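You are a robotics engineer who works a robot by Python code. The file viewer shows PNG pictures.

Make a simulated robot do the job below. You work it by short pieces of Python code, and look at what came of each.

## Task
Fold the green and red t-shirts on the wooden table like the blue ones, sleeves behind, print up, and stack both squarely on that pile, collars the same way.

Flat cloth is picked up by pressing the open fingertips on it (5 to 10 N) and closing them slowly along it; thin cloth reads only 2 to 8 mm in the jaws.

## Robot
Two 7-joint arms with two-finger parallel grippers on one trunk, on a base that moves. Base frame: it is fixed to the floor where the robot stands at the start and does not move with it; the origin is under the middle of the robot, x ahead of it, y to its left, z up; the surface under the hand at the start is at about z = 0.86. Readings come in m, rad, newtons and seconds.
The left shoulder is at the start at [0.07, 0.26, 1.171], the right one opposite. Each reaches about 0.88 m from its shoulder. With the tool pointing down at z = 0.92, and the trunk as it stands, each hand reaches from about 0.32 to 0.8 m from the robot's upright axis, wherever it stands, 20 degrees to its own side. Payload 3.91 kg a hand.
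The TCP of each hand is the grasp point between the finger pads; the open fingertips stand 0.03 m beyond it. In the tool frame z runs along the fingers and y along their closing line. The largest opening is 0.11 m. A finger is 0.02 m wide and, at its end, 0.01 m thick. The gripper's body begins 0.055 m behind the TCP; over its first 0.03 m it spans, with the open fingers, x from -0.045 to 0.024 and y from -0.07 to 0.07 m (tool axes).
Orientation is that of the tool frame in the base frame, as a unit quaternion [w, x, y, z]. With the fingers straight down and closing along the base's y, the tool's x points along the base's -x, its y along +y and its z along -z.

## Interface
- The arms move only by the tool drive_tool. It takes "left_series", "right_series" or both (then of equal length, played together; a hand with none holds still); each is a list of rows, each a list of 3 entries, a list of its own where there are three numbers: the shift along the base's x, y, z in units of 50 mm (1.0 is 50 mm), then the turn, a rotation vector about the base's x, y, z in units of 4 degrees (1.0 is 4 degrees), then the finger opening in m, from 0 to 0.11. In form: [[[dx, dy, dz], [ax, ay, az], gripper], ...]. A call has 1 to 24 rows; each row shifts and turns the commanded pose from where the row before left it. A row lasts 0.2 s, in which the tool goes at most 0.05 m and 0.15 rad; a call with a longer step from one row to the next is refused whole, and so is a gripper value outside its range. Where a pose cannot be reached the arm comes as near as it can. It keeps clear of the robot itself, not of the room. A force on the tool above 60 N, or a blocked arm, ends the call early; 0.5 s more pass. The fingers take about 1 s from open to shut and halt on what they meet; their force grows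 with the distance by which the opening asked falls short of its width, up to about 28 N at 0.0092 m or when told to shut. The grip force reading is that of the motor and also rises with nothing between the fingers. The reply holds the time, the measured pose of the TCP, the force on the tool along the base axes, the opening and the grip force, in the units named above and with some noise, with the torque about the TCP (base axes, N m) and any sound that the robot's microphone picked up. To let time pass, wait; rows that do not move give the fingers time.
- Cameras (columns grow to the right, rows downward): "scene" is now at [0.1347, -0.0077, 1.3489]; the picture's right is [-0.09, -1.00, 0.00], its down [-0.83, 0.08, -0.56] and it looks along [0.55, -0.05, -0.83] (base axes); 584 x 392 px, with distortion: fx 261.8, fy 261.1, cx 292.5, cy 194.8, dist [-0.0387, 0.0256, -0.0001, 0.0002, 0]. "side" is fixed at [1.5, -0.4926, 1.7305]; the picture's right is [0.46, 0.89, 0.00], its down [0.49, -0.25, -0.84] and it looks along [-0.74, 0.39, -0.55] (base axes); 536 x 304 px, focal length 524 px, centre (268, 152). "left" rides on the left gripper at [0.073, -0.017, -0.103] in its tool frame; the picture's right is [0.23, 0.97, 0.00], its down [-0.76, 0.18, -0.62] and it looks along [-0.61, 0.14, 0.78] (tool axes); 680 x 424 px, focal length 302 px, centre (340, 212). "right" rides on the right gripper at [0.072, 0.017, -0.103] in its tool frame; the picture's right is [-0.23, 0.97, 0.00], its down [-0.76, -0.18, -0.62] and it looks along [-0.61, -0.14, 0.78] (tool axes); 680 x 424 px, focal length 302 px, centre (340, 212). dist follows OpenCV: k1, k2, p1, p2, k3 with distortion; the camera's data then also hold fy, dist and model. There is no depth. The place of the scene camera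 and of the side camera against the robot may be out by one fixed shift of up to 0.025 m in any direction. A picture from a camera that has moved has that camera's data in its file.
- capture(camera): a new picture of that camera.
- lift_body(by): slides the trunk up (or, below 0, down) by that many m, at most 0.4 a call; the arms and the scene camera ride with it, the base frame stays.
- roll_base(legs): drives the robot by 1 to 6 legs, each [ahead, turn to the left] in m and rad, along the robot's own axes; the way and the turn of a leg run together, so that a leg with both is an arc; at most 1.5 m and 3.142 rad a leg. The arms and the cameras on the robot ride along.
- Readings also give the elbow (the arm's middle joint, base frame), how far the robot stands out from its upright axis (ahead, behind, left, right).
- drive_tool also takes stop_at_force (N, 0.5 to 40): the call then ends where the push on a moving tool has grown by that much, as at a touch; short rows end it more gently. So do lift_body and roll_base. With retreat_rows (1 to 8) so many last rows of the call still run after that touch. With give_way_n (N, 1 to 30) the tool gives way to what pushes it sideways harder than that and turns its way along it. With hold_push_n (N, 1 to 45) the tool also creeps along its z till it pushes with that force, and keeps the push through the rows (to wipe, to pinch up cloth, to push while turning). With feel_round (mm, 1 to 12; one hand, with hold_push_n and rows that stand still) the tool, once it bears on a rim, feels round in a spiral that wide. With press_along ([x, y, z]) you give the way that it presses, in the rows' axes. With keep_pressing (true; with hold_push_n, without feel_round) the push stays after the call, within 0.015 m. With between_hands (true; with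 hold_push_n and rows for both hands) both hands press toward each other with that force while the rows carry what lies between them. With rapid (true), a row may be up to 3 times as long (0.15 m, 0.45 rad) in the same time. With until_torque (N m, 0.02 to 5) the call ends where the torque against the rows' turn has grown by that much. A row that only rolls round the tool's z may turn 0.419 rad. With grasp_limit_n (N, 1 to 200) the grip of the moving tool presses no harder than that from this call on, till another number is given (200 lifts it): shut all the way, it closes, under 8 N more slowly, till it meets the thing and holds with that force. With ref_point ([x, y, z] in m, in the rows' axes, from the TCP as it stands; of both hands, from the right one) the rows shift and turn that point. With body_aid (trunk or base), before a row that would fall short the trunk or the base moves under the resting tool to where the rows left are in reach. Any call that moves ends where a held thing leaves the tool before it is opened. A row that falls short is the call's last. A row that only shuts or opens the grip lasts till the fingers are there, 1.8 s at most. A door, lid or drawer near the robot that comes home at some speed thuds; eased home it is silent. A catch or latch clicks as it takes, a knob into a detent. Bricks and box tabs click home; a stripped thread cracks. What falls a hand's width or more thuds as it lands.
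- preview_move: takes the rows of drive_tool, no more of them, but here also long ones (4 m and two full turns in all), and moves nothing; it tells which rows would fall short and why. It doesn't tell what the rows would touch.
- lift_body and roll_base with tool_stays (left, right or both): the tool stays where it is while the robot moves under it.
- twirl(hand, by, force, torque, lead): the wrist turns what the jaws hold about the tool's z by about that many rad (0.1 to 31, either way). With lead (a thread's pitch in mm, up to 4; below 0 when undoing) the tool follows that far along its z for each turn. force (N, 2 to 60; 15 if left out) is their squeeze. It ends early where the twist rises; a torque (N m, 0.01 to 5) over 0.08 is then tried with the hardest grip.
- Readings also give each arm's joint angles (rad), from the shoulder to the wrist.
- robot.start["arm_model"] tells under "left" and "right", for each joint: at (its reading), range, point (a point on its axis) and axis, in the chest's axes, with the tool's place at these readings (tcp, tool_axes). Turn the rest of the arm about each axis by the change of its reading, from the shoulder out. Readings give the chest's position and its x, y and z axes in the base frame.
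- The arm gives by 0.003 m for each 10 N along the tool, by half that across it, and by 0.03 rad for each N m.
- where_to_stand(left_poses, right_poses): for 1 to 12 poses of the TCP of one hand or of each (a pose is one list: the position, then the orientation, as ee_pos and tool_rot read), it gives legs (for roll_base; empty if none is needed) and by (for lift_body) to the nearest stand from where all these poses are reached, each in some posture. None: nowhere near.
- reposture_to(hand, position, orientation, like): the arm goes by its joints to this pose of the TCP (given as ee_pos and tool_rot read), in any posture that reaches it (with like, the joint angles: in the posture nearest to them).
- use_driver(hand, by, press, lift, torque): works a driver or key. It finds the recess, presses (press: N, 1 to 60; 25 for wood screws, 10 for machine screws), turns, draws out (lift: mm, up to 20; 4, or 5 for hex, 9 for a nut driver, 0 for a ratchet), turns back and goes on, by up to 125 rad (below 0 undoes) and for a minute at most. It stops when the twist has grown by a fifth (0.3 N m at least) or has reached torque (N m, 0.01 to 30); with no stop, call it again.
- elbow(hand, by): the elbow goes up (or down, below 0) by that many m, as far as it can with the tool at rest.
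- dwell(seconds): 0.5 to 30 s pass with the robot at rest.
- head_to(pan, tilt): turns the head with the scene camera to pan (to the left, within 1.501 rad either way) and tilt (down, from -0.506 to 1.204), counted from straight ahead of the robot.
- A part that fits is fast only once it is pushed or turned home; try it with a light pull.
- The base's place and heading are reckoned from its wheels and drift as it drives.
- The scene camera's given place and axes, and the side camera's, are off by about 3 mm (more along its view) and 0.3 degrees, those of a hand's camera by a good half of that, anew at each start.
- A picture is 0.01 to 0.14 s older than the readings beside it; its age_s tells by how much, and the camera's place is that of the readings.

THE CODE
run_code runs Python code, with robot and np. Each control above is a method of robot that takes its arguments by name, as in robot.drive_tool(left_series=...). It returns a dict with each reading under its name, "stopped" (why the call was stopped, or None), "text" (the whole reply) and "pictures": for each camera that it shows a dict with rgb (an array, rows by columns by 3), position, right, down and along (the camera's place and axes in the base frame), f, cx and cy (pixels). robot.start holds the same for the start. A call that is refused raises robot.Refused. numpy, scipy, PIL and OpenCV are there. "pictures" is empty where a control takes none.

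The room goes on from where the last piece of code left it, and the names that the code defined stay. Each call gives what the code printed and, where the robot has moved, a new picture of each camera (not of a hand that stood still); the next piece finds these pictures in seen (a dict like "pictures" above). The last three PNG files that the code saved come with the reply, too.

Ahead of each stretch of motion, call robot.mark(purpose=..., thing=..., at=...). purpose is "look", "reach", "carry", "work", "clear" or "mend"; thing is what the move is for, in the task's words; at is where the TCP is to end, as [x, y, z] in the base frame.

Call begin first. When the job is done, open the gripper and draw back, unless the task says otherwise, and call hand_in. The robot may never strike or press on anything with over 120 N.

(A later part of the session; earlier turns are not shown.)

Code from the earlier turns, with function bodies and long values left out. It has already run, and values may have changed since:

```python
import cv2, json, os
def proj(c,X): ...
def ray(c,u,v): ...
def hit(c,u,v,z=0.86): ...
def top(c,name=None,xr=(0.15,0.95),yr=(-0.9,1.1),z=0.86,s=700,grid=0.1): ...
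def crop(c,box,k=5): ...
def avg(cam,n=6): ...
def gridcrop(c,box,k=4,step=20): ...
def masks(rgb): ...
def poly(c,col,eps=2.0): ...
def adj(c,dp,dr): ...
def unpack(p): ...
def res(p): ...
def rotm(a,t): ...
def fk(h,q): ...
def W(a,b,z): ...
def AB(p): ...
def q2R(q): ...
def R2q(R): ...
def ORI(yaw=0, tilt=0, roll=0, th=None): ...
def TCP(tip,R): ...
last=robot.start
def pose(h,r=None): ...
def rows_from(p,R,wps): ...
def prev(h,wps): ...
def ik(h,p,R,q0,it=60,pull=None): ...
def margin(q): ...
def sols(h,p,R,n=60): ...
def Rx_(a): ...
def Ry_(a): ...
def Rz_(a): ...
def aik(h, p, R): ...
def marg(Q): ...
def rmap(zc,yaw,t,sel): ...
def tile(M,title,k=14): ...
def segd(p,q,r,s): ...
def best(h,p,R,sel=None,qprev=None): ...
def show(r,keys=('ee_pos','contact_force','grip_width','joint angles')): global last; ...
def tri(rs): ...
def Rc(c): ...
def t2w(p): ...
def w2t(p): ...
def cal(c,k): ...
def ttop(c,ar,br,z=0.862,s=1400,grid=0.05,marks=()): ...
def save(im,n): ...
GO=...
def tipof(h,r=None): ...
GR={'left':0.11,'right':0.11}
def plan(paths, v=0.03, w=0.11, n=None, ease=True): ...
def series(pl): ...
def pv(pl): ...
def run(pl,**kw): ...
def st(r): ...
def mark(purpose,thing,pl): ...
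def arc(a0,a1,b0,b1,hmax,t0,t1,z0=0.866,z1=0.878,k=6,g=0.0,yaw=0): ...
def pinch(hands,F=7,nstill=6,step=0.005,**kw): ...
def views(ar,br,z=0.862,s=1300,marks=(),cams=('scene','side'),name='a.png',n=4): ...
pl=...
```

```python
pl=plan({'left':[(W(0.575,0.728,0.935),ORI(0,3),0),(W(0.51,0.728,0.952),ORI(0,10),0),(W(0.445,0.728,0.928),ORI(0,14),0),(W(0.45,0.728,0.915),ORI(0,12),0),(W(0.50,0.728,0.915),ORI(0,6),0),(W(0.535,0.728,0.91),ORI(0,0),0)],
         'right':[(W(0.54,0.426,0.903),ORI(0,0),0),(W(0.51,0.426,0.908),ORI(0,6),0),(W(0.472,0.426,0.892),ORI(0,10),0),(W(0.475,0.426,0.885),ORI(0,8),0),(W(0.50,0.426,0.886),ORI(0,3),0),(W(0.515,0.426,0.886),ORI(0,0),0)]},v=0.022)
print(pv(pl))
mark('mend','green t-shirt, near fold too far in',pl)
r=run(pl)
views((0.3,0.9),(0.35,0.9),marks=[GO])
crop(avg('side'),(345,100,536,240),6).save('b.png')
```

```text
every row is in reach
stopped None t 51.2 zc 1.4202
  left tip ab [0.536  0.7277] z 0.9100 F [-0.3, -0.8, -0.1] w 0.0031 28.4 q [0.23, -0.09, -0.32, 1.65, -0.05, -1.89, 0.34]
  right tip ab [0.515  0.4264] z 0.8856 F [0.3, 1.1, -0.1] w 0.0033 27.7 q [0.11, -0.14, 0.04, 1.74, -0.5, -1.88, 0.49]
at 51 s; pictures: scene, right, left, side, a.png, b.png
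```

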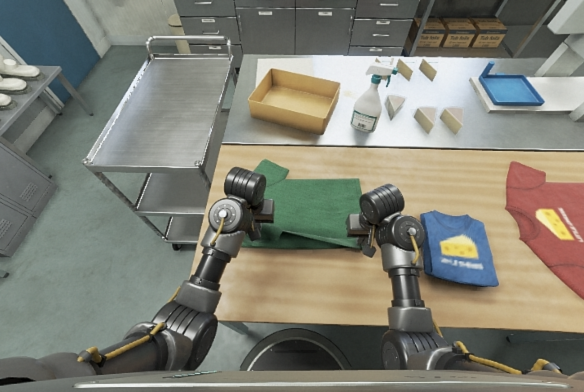

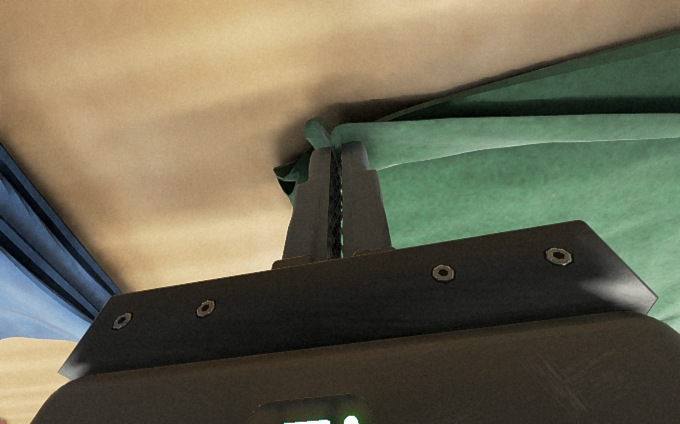

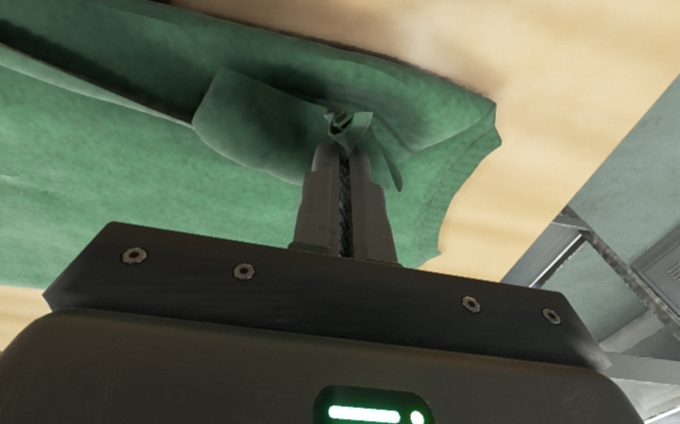

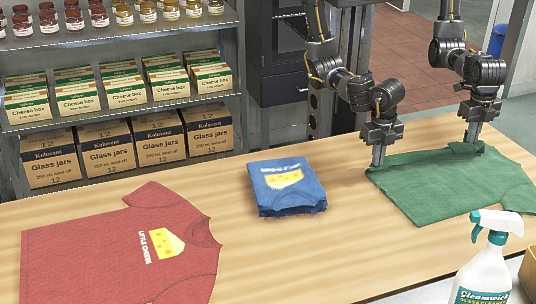

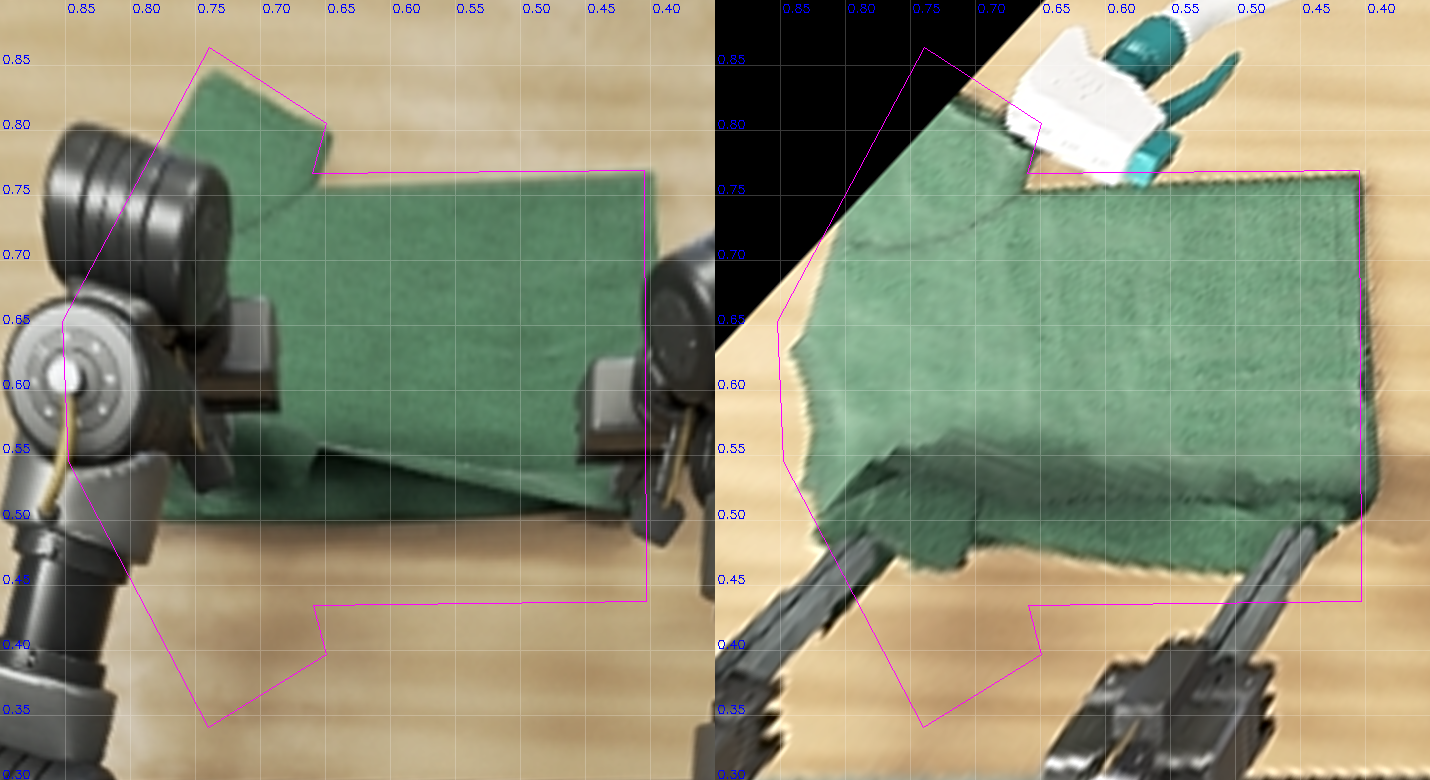

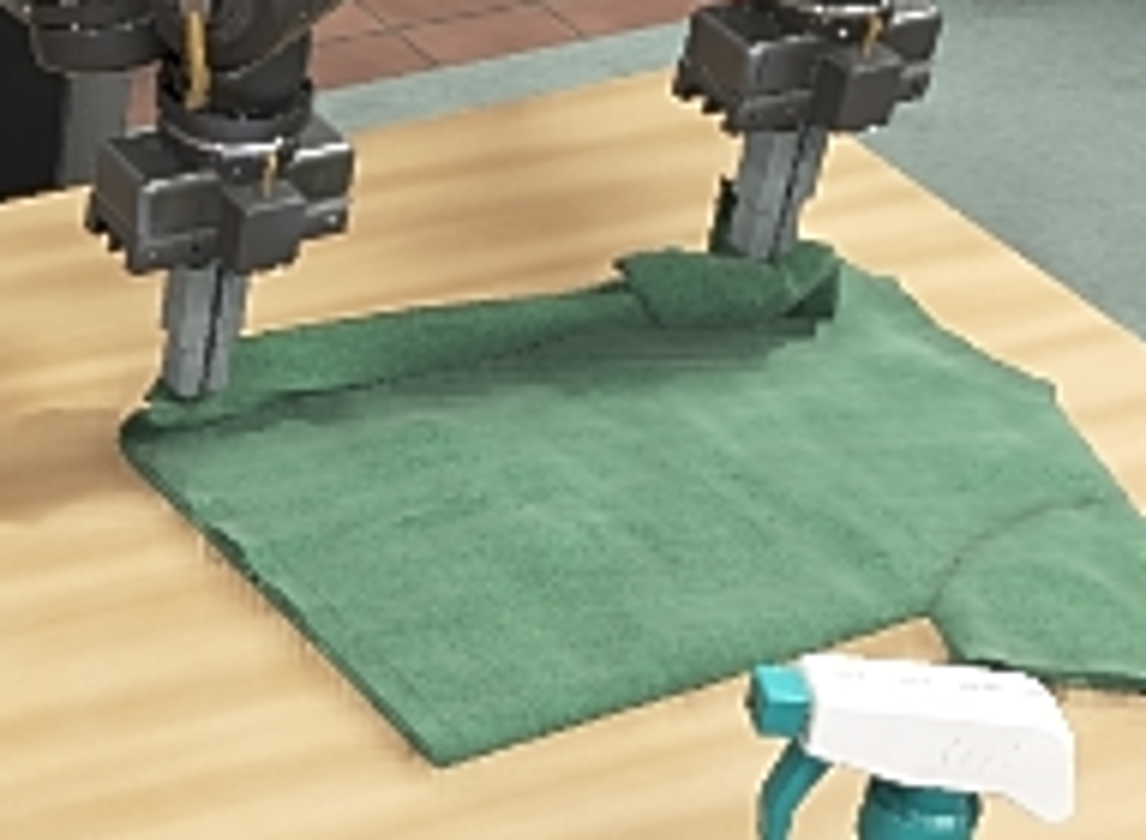

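```python
def chestT(r=None):
    r=r or last; return np.array(r['chest position']),np.array(r['chest axes']).T
def selfmotion(h,q,step=0.06,nmax=150):
    p,R,_,_=fk(h,q);out=[np.array(q,float)]
    for sg in (1,-1):
        qq=np.array(q,float);d0=None;lst=[]
        for i in range(nmax):
            P_,R_,pts,axs=fk(h,qq);J=np.vstack([np.cross(axs,P_-pts).T,axs.T]);d=np.linalg.svd(J)[2][-1]
            d=d*sg*np.sign(d[np.abs(d).argmax()]) if d0 is None else d*np.sign(d@d0);d0=d
            qq,e=ik(h,p,R,qq+step*d,10)
            if e>1e-3 or marg(qq)<0.005: break
            lst.append(qq)
        out=out+lst if sg==1 else lst[::-1]+out
    return np.array(out)
cp,cR=chestT()
for h in ['left','right']:
    S_=selfmotion(h,last[h+'_joint angles'])
    for q in S_[::6]: print(h,q.round(2),(fk(h,q)[2][3]+[0,0,cp[2]]).round(2),marg(q).round(2))
for h,tip in [('left',W(0.565,0.728,0.895)),('right',W(0.535,0.426,0.888))]:
    for t in [-20,-30,-40,-50]:
        R=ORI(0,t);Q,E=aik(h,cR.T@(TCP(tip,R)-cp),cR.T@R);k=(Q[:,1]<1.57)&(Q[:,2]<0)
        if k.any(): i=marg(Q[k]).argmax();print(h,t,Q[k][i].round(2),(E[k][i]+[0,0,cp[2]]).round(2),marg(Q[k][i]).round(2))
```

```text
left [ 0.29 -0.34  0.22  1.54 -1.13 -2.    0.93] [0.2  0.14 1.08] 0.01
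left [ 0.25 -0.27  0.07  1.59 -0.86 -1.95  0.78] [0.19 0.16 1.07] 0.06
left [ 0.23 -0.21 -0.07  1.62 -0.58 -1.92  0.63] [0.18 0.18 1.07] 0.09
left [ 0.22 -0.14 -0.21  1.64 -0.29 -1.9   0.47] [0.18 0.2  1.06] 0.11
left [ 0.23 -0.08 -0.34  1.65 -0.   -1.89  0.31] [0.19 0.22 1.06] 0.11
left [ 0.26 -0.03 -0.47  1.64  0.29 -1.9   0.15] [0.19 0.23 1.06] 0.11
left [ 0.31  0.02 -0.6   1.62  0.57 -1.92 -0.  ] [0.21 0.25 1.07] 0.09
left [ 0.36  0.06 -0.74  1.59  0.86 -1.95 -0.16] [0.23 0.26 1.07] 0.06
left [ 0.44  0.09 -0.88  1.54  1.13 -2.   -0.31] [0.25 0.27 1.09] 0.01
right [ 0.22 -0.35  0.47  1.64 -1.28 -2.    0.88] [ 0.18 -0.14  1.07] 0.01
right [ 0.17 -0.27  0.3   1.69 -1.01 -1.94  0.75] [ 0.16 -0.17  1.06] 0.07
right [ 0.13 -0.2   0.15  1.72 -0.73 -1.9   0.61] [ 0.15 -0.19  1.06] 0.11
right [ 0.1  -0.13  0.01  1.74 -0.45 -1.88  0.47] [ 0.14 -0.21  1.05] 0.13
right [ 0.1  -0.06 -0.12  1.75 -0.16 -1.87  0.32] [ 0.14 -0.23  1.05] 0.14
right [ 0.11  0.01 -0.26  1.75  0.13 -1.87  0.17] [ 0.14 -0.26  1.05] 0.14
right [ 0.14  0.07 -0.4   1.74  0.42 -1.88  0.02] [ 0.15 -0.28  1.05] 0.13
right [ 0.19  0.13 -0.54  1.72  0.7  -1.9  -0.13] [ 0.17 -0.29  1.05] 0.11
right [ 0.25  0.18 -0.69  1.69  0.98 -1.94 -0.27] [ 0.19 -0.31  1.06] 0.07
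right [ 0.33  0.23 -0.85  1.65  1.26 -1.99 -0.39] [ 0.21 -0.32  1.07] 0.01
left -20 [ 1.33 -0.04 -2.22  0.88 -1.12  0.48  2.52] [0.43 0.22 1.31] 0.35
left -30 [ 0.83 -0.28 -0.35  0.36  1.05 -1.88 -0.72] [0.36 0.14 1.2 ] 0.12
right -20 [ 1.33  0.25 -2.13  1.24 -1.08  0.27  2.64] [ 0.43 -0.33  1.31] 0.36
right -30 [ 1.3   0.11 -2.26  0.94 -1.14  0.6   2.48] [ 0.43 -0.28  1.3 ] 0.3
at 51 s; pictures: none, as the robot has not moved
```

```python
pl=plan({'left':[(W(0.563,0.728,0.897),ORI(0,-8),0)],'right':[(W(0.532,0.426,0.886),ORI(0,-7),0)]},v=0.012)
print(pv(pl))
mark('work','green t-shirt, fold near side',pl)
r=run(pl)
pl=plan({'left':[(W(0.566,0.728,0.899),ORI(0,-8),0.03),(W(0.572,0.728,0.905),ORI(0,-7),0.036),(W(0.62,0.728,0.96),ORI(0,5),0.036)],'right':[(W(0.535,0.426,0.888),ORI(0,-7),0.03),(W(0.541,0.426,0.894),ORI(0,-6),0.036),(W(0.59,0.426,0.95),ORI(0,5),0.036)]},v=0.015)
print(pv(pl))
mark('clear','green t-shirt',pl)
r=run(pl)
views((0.3,0.9),(0.35,0.9),marks=[GO])
crop(avg('side'),(345,100,536,240),6).save('b.png')
```

```text
every row is in reach
stopped None t 52.7 zc 1.4203
  left tip ab [0.5619 0.7278] z 0.8978 F [-0.6, -0.9, 0.4] w 0.0031 28.3 q [0.36, -0.14, -0.24, 1.39, -0.04, -1.92, 0.28]
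  right tip ab [0.5305 0.4259] z 0.8860 F [0.4, 1.2, 0.1] w 0.0033 28.1 q [0.21, -0.16, 0.08, 1.6, -0.47, -1.95, 0.45]
right hand would fall short: row 3 (row 3: the arm would meet the robot's body; short by 0.01 m and 0.017 rad; another posture of the arm reaches the last pose; with body_aid the robot looks for a place from which the rows are in reach)
stopped None t 53.8 zc 1.4202
  left tip ab [0.5735 0.7288] z 0.9054 F [-0.4, 0.2, 0.6] w 0.0359 0.1 q [0.39, -0.15, -0.24, 1.38, -0.04, -1.91, 0.28]
  right tip ab [0.5327 0.4249] z 0.8868 F [0.0, 0.1, 0.1] w 0.0363 0.0 q [0.22, -0.16, 0.08, 1.6, -0.46, -1.96, 0.45]
at 54 s; pictures: scene, right, left, side, a.png, b.png
```

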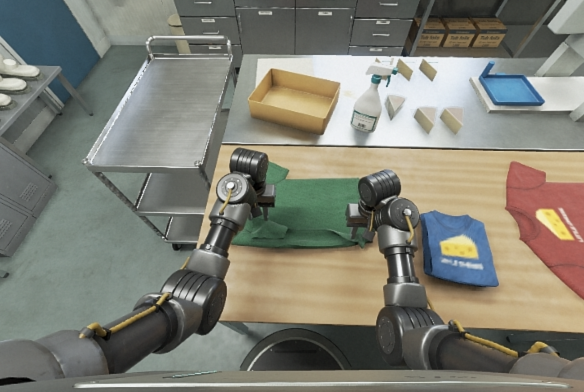

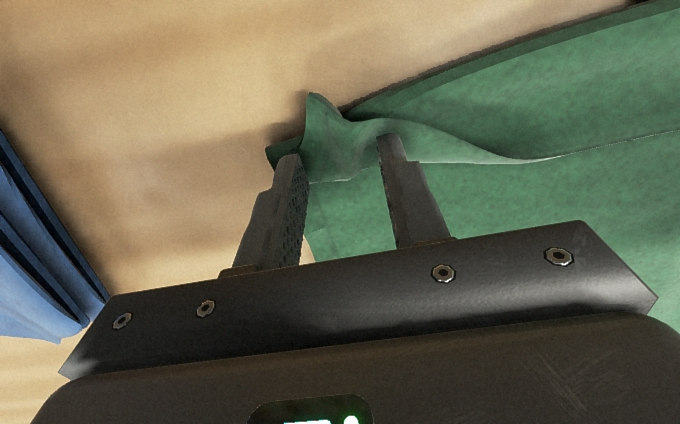

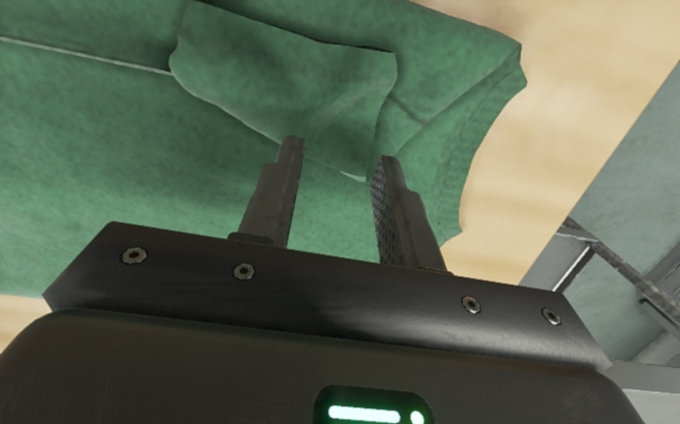

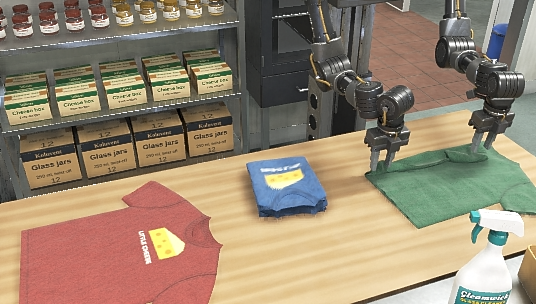

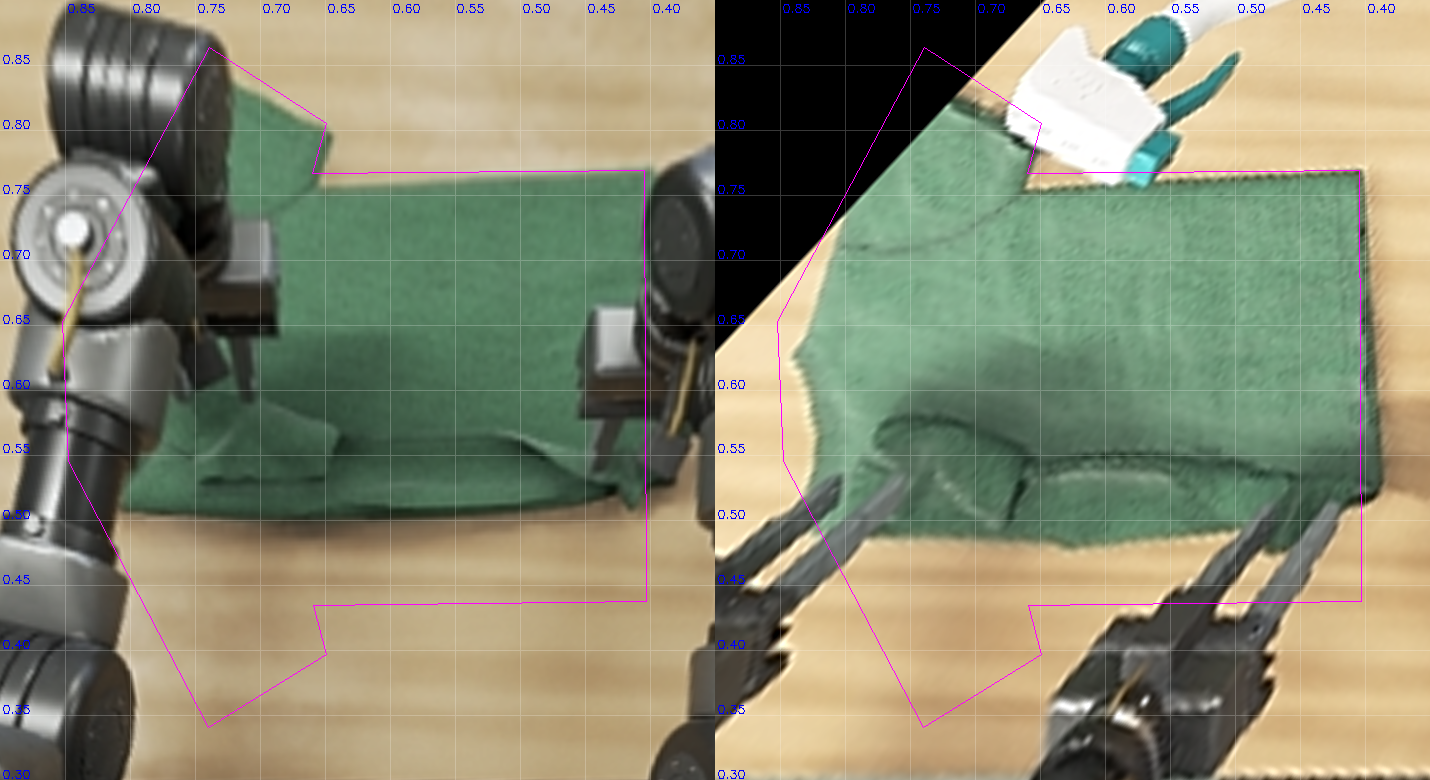

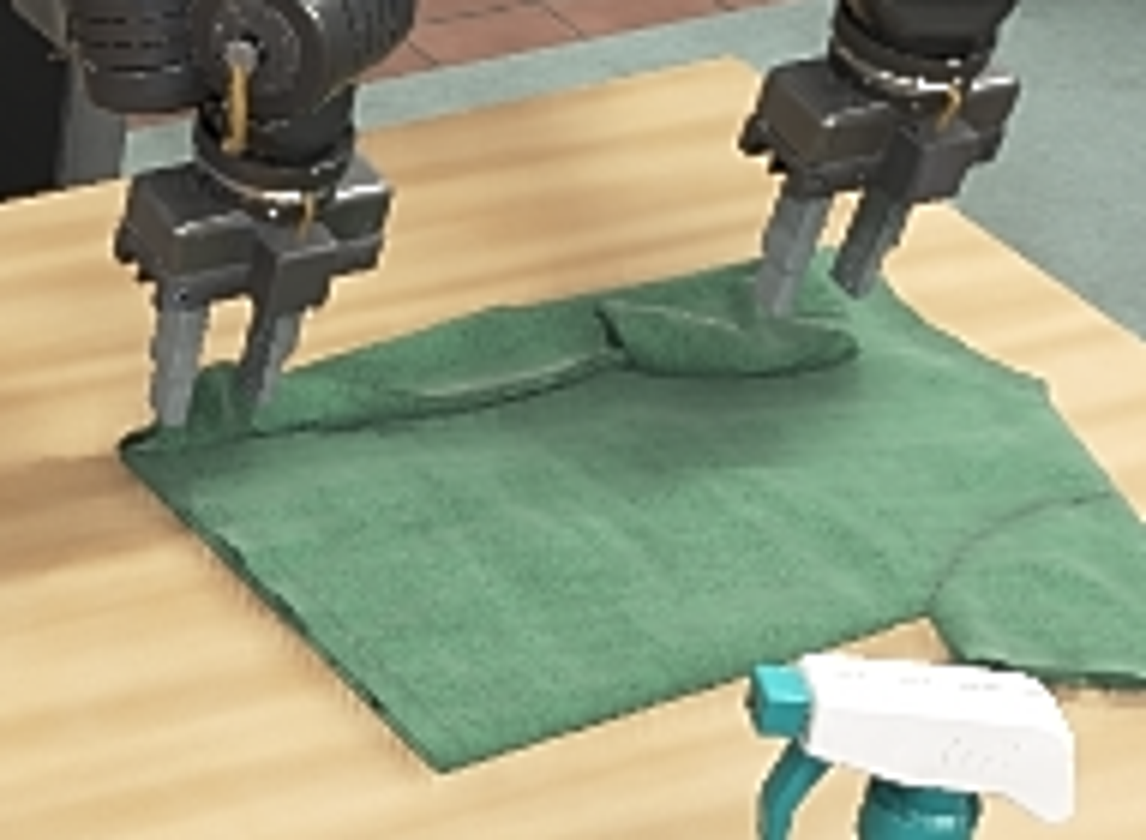

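```python
GR['left']=GR['right']=0.036
pl=plan({'left':[(W(0.585,0.728,0.925),ORI(0,2),0.036),(W(0.62,0.728,0.95),ORI(0,12),0.036)],'right':[(W(0.54,0.426,0.905),ORI(0,3),0.036),(W(0.55,0.45,0.93),ORI(0,15),0.036)]},v=0.02)
print(pv(pl))
mark('clear','green t-shirt',pl)
r=run(pl)
views((0.3,0.9),(0.35,0.9),marks=[GO])
crop(avg('side'),(345,100,536,240),6).save('b.png')
```

```text
every row is in reach
stopped None t 55.3 zc 1.4206
  left tip ab [0.6196 0.7269] z 0.9496 F [0.3, 0.0, -0.6] w 0.0359 0.1 q [0.36, -0.08, -0.31, 1.59, -0.14, -1.75, 0.42]
  right tip ab [0.55   0.4509] z 0.9298 F [0.1, 0.1, 0.1] w 0.0363 0.1 q [0.1, -0.05, -0.14, 1.88, -0.51, -1.75, 0.67]
at 55 s; pictures: scene, right, left, side, a.png, b.png
```

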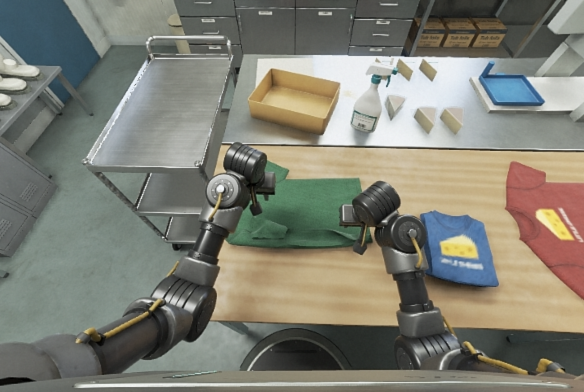

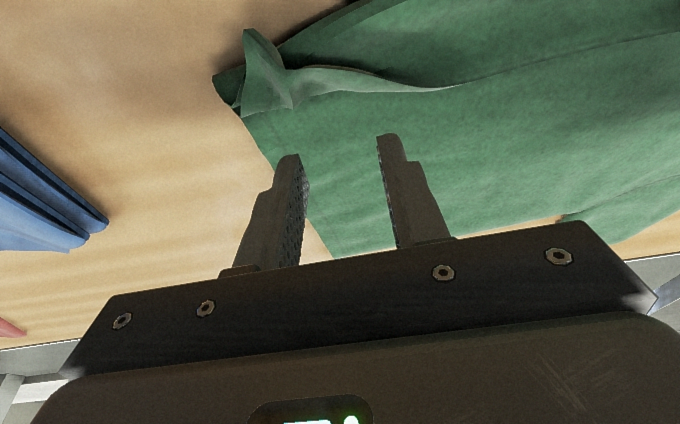

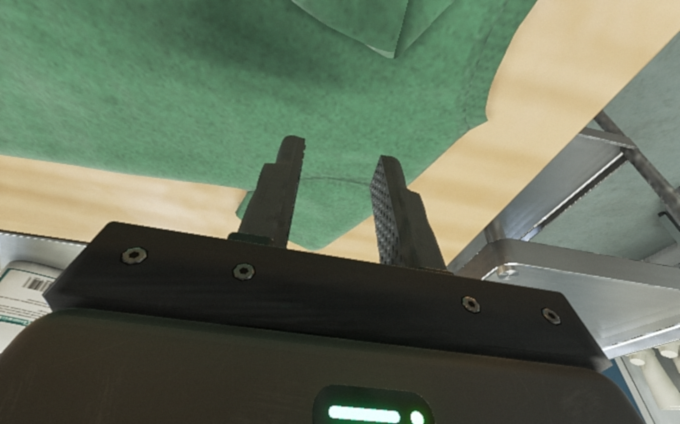

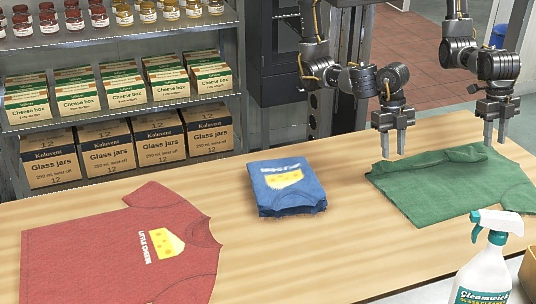

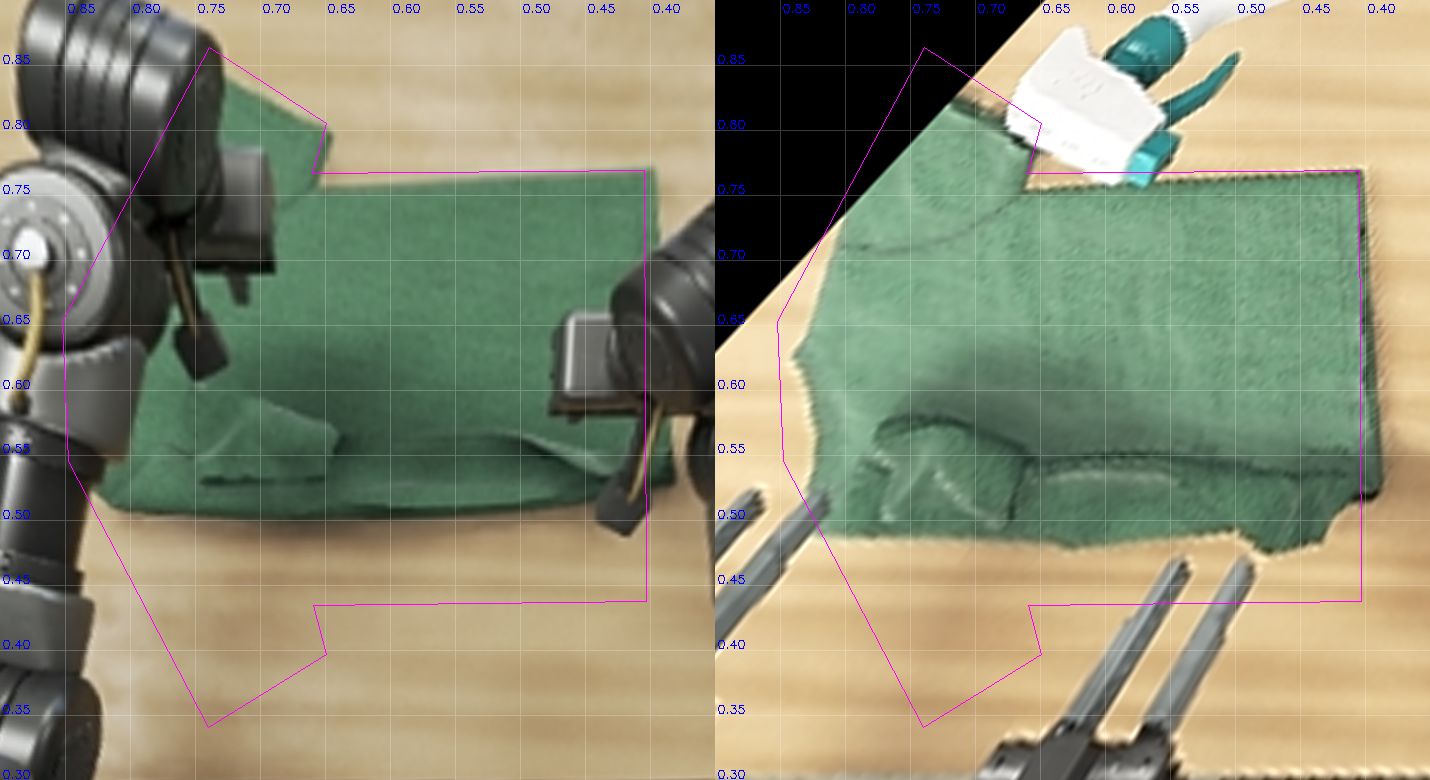

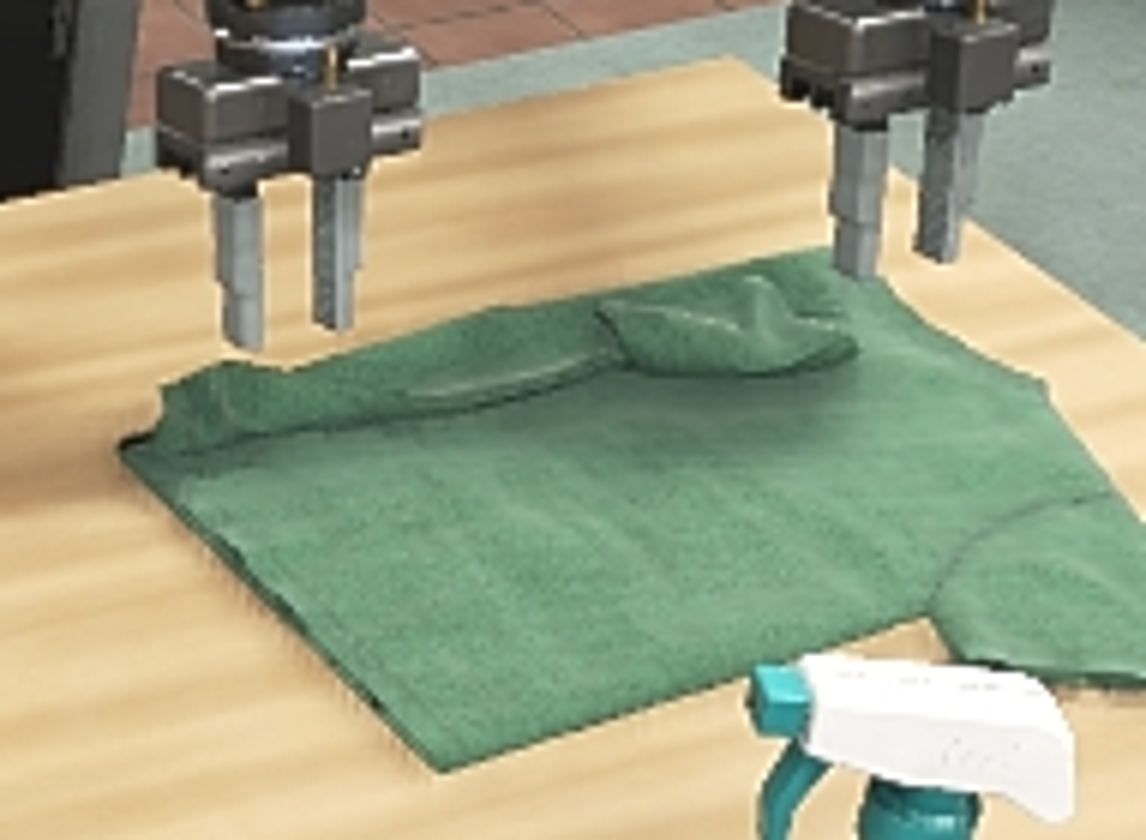

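```python
cr=avg('right');sd=cal(avg('side'),'side');sc=cal(avg('scene'),'scene')
save(gridcrop(cr,(180,0,480,160),4),'a.png')
def epi(c1,uv,c2,zs=(0.862,0.872,0.882,0.892,0.902)):
    for z in zs:
        X=hit(c1,*uv,z);print('  z',z,AB(X).round(3),proj(c2,X).round(1))
im=np.array(crop(sd,(355,140,435,190),14))
for uv,colr in [((247,28),(255,0,0)),((285,66),(255,255,0)),((213,76),(0,0,255)),((350,67),(255,0,255)),((300,34),(0,255,255))]:
    print(uv);epi(cr,uv,sd)
    for z in (0.862,0.872,0.882,0.892,0.902):
        p_=proj(sd,hit(cr,*uv,z));cv2.circle(im,(int((p_[0]+.5-355)*14),int((p_[1]+.5-140)*14)),3,colr,-1)
save(im,'b.png')
```

```text
(247, 28)
  z 0.862 [0.506 0.414] [369.3 169.7]
  z 0.872 [0.503 0.417] [370.1 166. ]
  z 0.882 [0.5  0.42] [370.8 162.3]
  z 0.892 [0.496 0.423] [371.5 158.6]
  z 0.902 [0.493 0.426] [372.3 154.9]
(285, 66)
  z 0.862 [0.531 0.426] [377.3 173.5]
  z 0.872 [0.526 0.429] [377.6 169.6]
  z 0.882 [0.521 0.431] [377.9 165.6]
  z 0.892 [0.516 0.433] [378.2 161.7]
  z 0.902 [0.512 0.436] [378.5 157.7]
(213, 76)
  z 0.862 [0.526 0.383] [362.8 175.7]
  z 0.872 [0.521 0.387] [363.9 171.6]
  z 0.882 [0.517 0.392] [365.1 167.5]
  z 0.892 [0.512 0.397] [366.2 163.4]
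  z 0.902 [0.508 0.402] [367.3 159.3]
(350, 67)
  z 0.862 [0.541 0.464] [390.7 172.9]
  z 0.872 [0.535 0.464] [390.2 168.9]
  z 0.882 [0.53  0.464] [389.8 165. ]
  z 0.892 [0.525 0.464] [389.3 161.1]
  z 0.902 [0.52  0.465] [388.9 157.2]
(300, 34)
  z 0.862 [0.516 0.441] [379.1 169.7]
  z 0.872 [0.512 0.442] [379.3 166. ]
  z 0.882 [0.508 0.444] [379.5 162.3]
  z 0.892 [0.504 0.445] [379.7 158.6]
  z 0.902 [0.5   0.447] [379.9 154.9]
at 55 s; pictures: a.png, b.png
```

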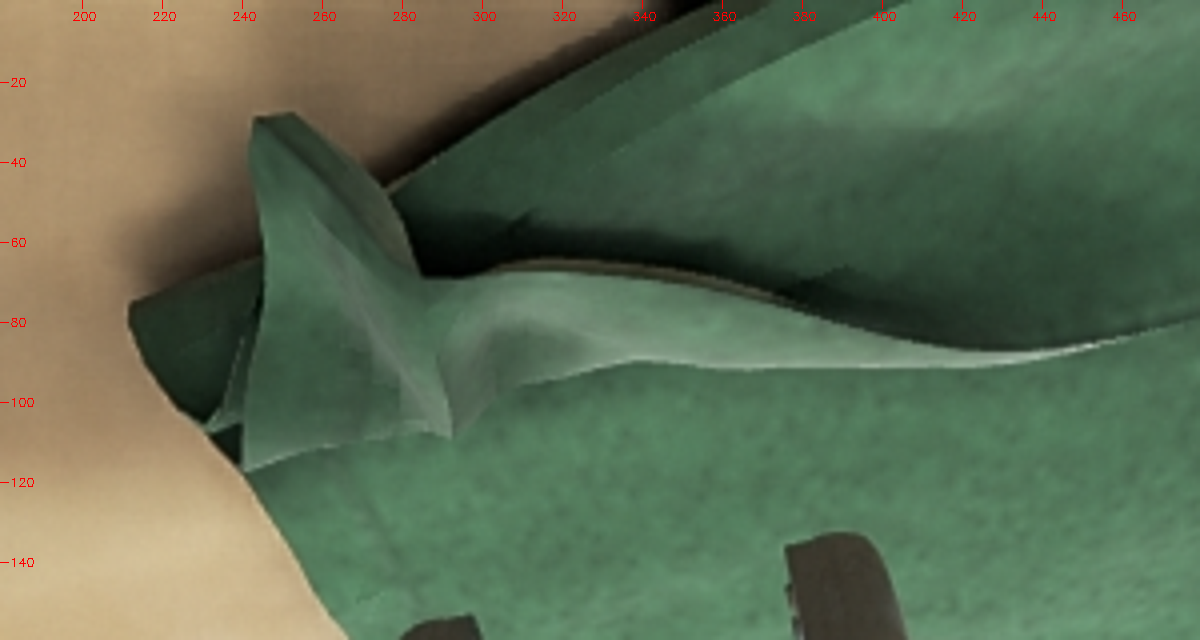

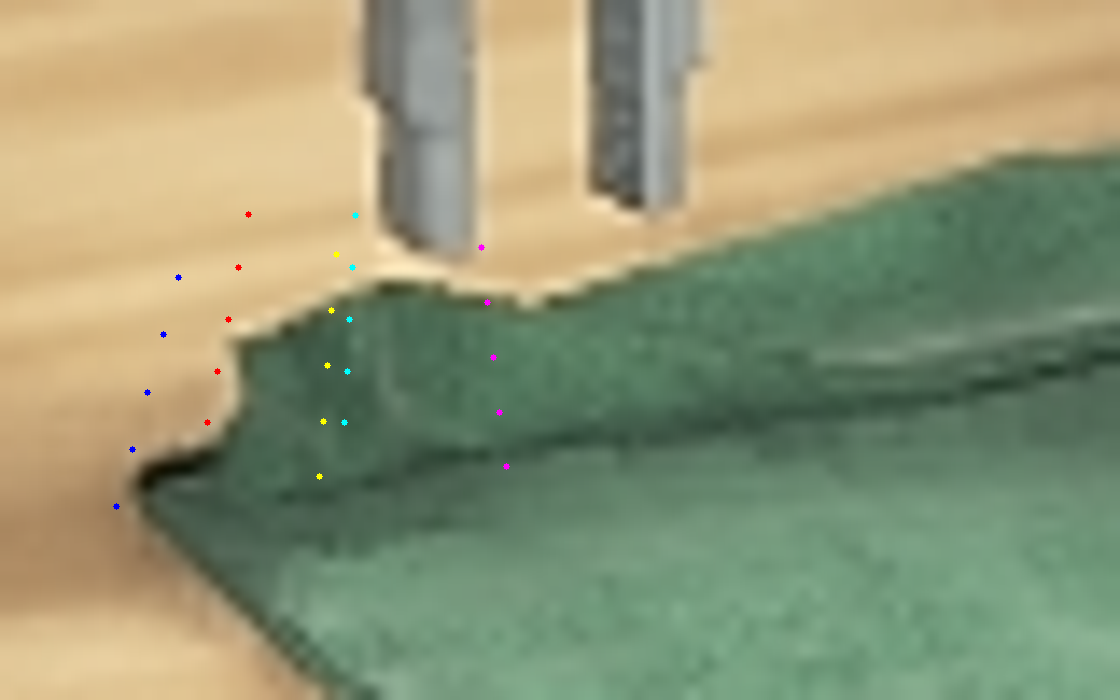

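```python
pl=plan({'right':[(W(0.495,0.445,0.915),ORI(0,30),0.02),(W(0.478,0.443,0.882),ORI(0,35),0.02),(W(0.505,0.443,0.879),ORI(0,35),0.02),(W(0.55,0.441,0.882),ORI(0,28),0.02),(W(0.60,0.438,0.877),ORI(0,15),0.02),(W(0.635,0.438,0.895),ORI(0,12),0.028),(W(0.66,0.438,0.94),ORI(0,15),0.03)]},v=0.016)
print(len(pl['right']),pv(pl))
mark('mend','green t-shirt, curled hem corner',pl)
r=run(pl)
views((0.3,0.9),(0.35,0.9),marks=[GO])
crop(avg('side'),(345,100,536,240),6).save('b.png')
```

```text
23 every row is in reach
stopped None t 60.4 zc 1.4206
  left tip ab [0.6198 0.7273] z 0.9502 F [0.4, -0.1, -0.5] w 0.0359 0.0 q [0.36, -0.09, -0.31, 1.58, -0.14, -1.75, 0.42]
  right tip ab [0.6591 0.4383] z 0.9407 F [-0.2, -0.1, -0.2] w 0.0301 0.1 q [0.98, 0.39, -1.17, 1.37, -1.38, -0.75, 2.35]
at 60 s; pictures: scene, right, side, a.png, b.png
```

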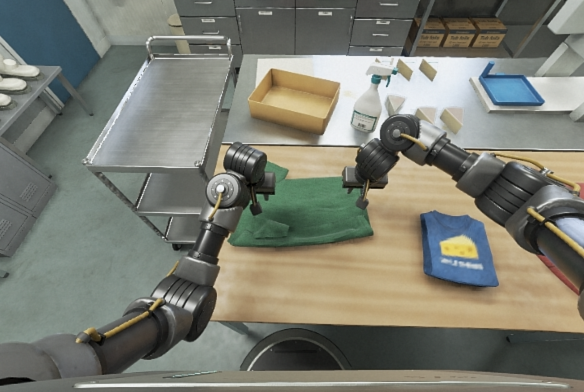

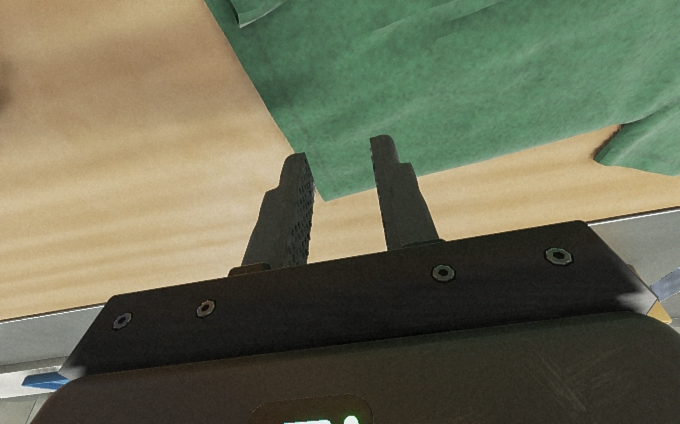

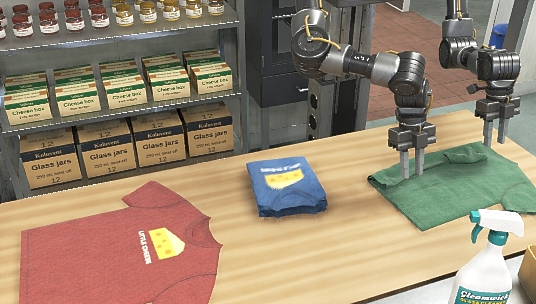

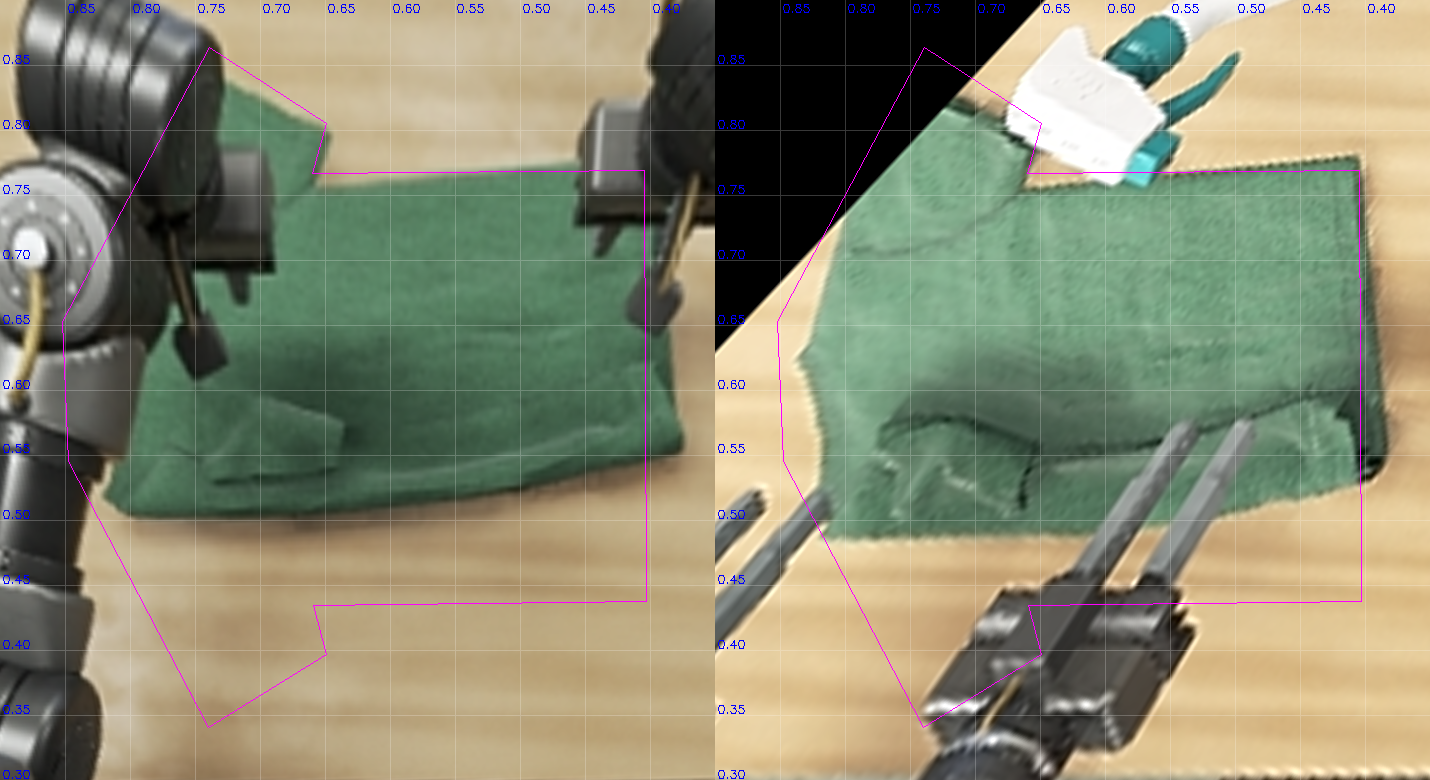

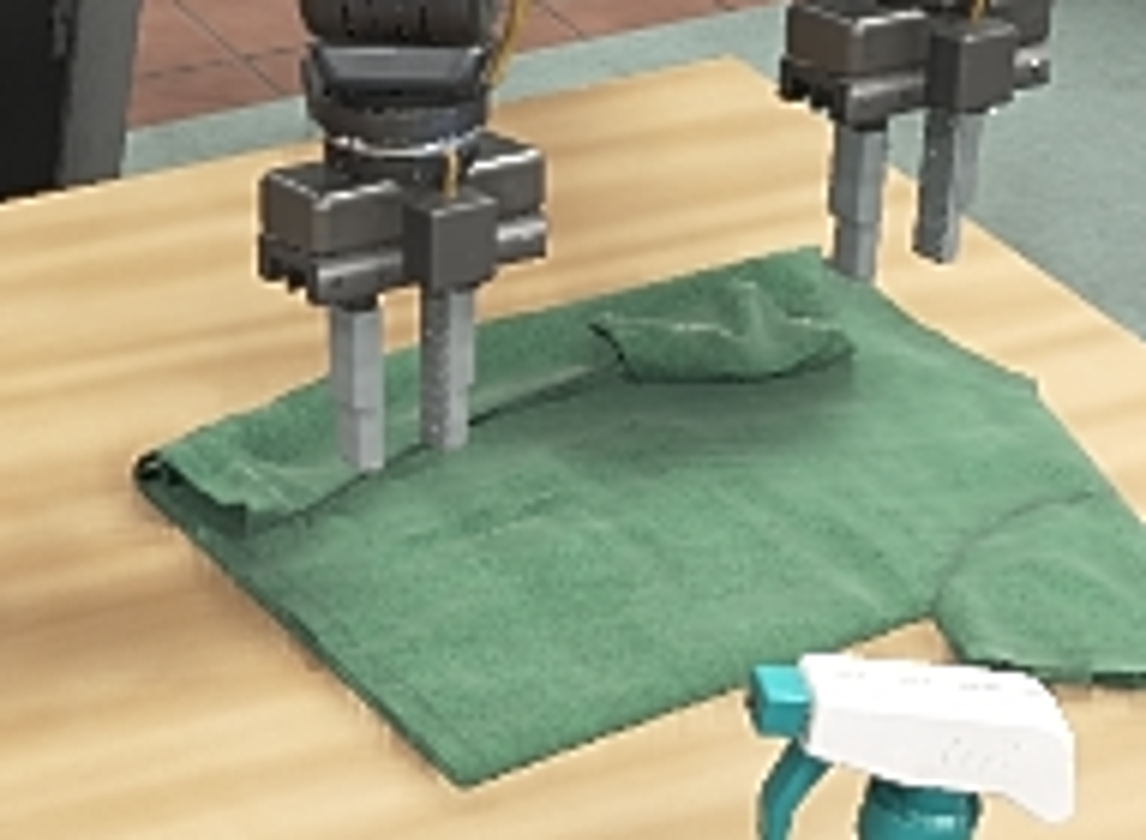

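```python
robot.mark(purpose='reach',thing='green t-shirt, far sleeve and hem corner',at=W(0.72,0.73,0.98).tolist())
r=st(robot.roll_base(legs=[[0.10,0.0]]))
print(AB(r['robot x, y, heading'][:2]),np.degrees(r['robot x, y, heading'][2]))
save(np.hstack([ttop(cal(avg('left',3),'left'),(0.55,0.92),(0.55,0.92),z=0.864,s=1800,grid=0.025),ttop(cal(avg('right',3),'right'),(0.55,0.92),(0.3,0.62),z=0.864,s=1800,grid=0.025)]),'b.png')
views((0.4,0.9),(0.35,0.9),marks=[GO])
```

```text
stopped None t 62.3 zc 1.4207
  left tip ab [0.718  0.7304] z 0.9510 F [0.2, 0.1, -0.3] w 0.0359 0.0 q [0.36, -0.09, -0.3, 1.58, -0.14, -1.75, 0.41]
  right tip ab [0.7574 0.441 ] z 0.9410 F [-0.2, 0.1, -0.2] w 0.0301 0.1 q [0.98, 0.39, -1.17, 1.37, -1.38, -0.75, 2.34]
[0.17141077 0.60108328] -5.328507494716656
at 62 s; pictures: scene, right, left, side, b.png, a.png
```

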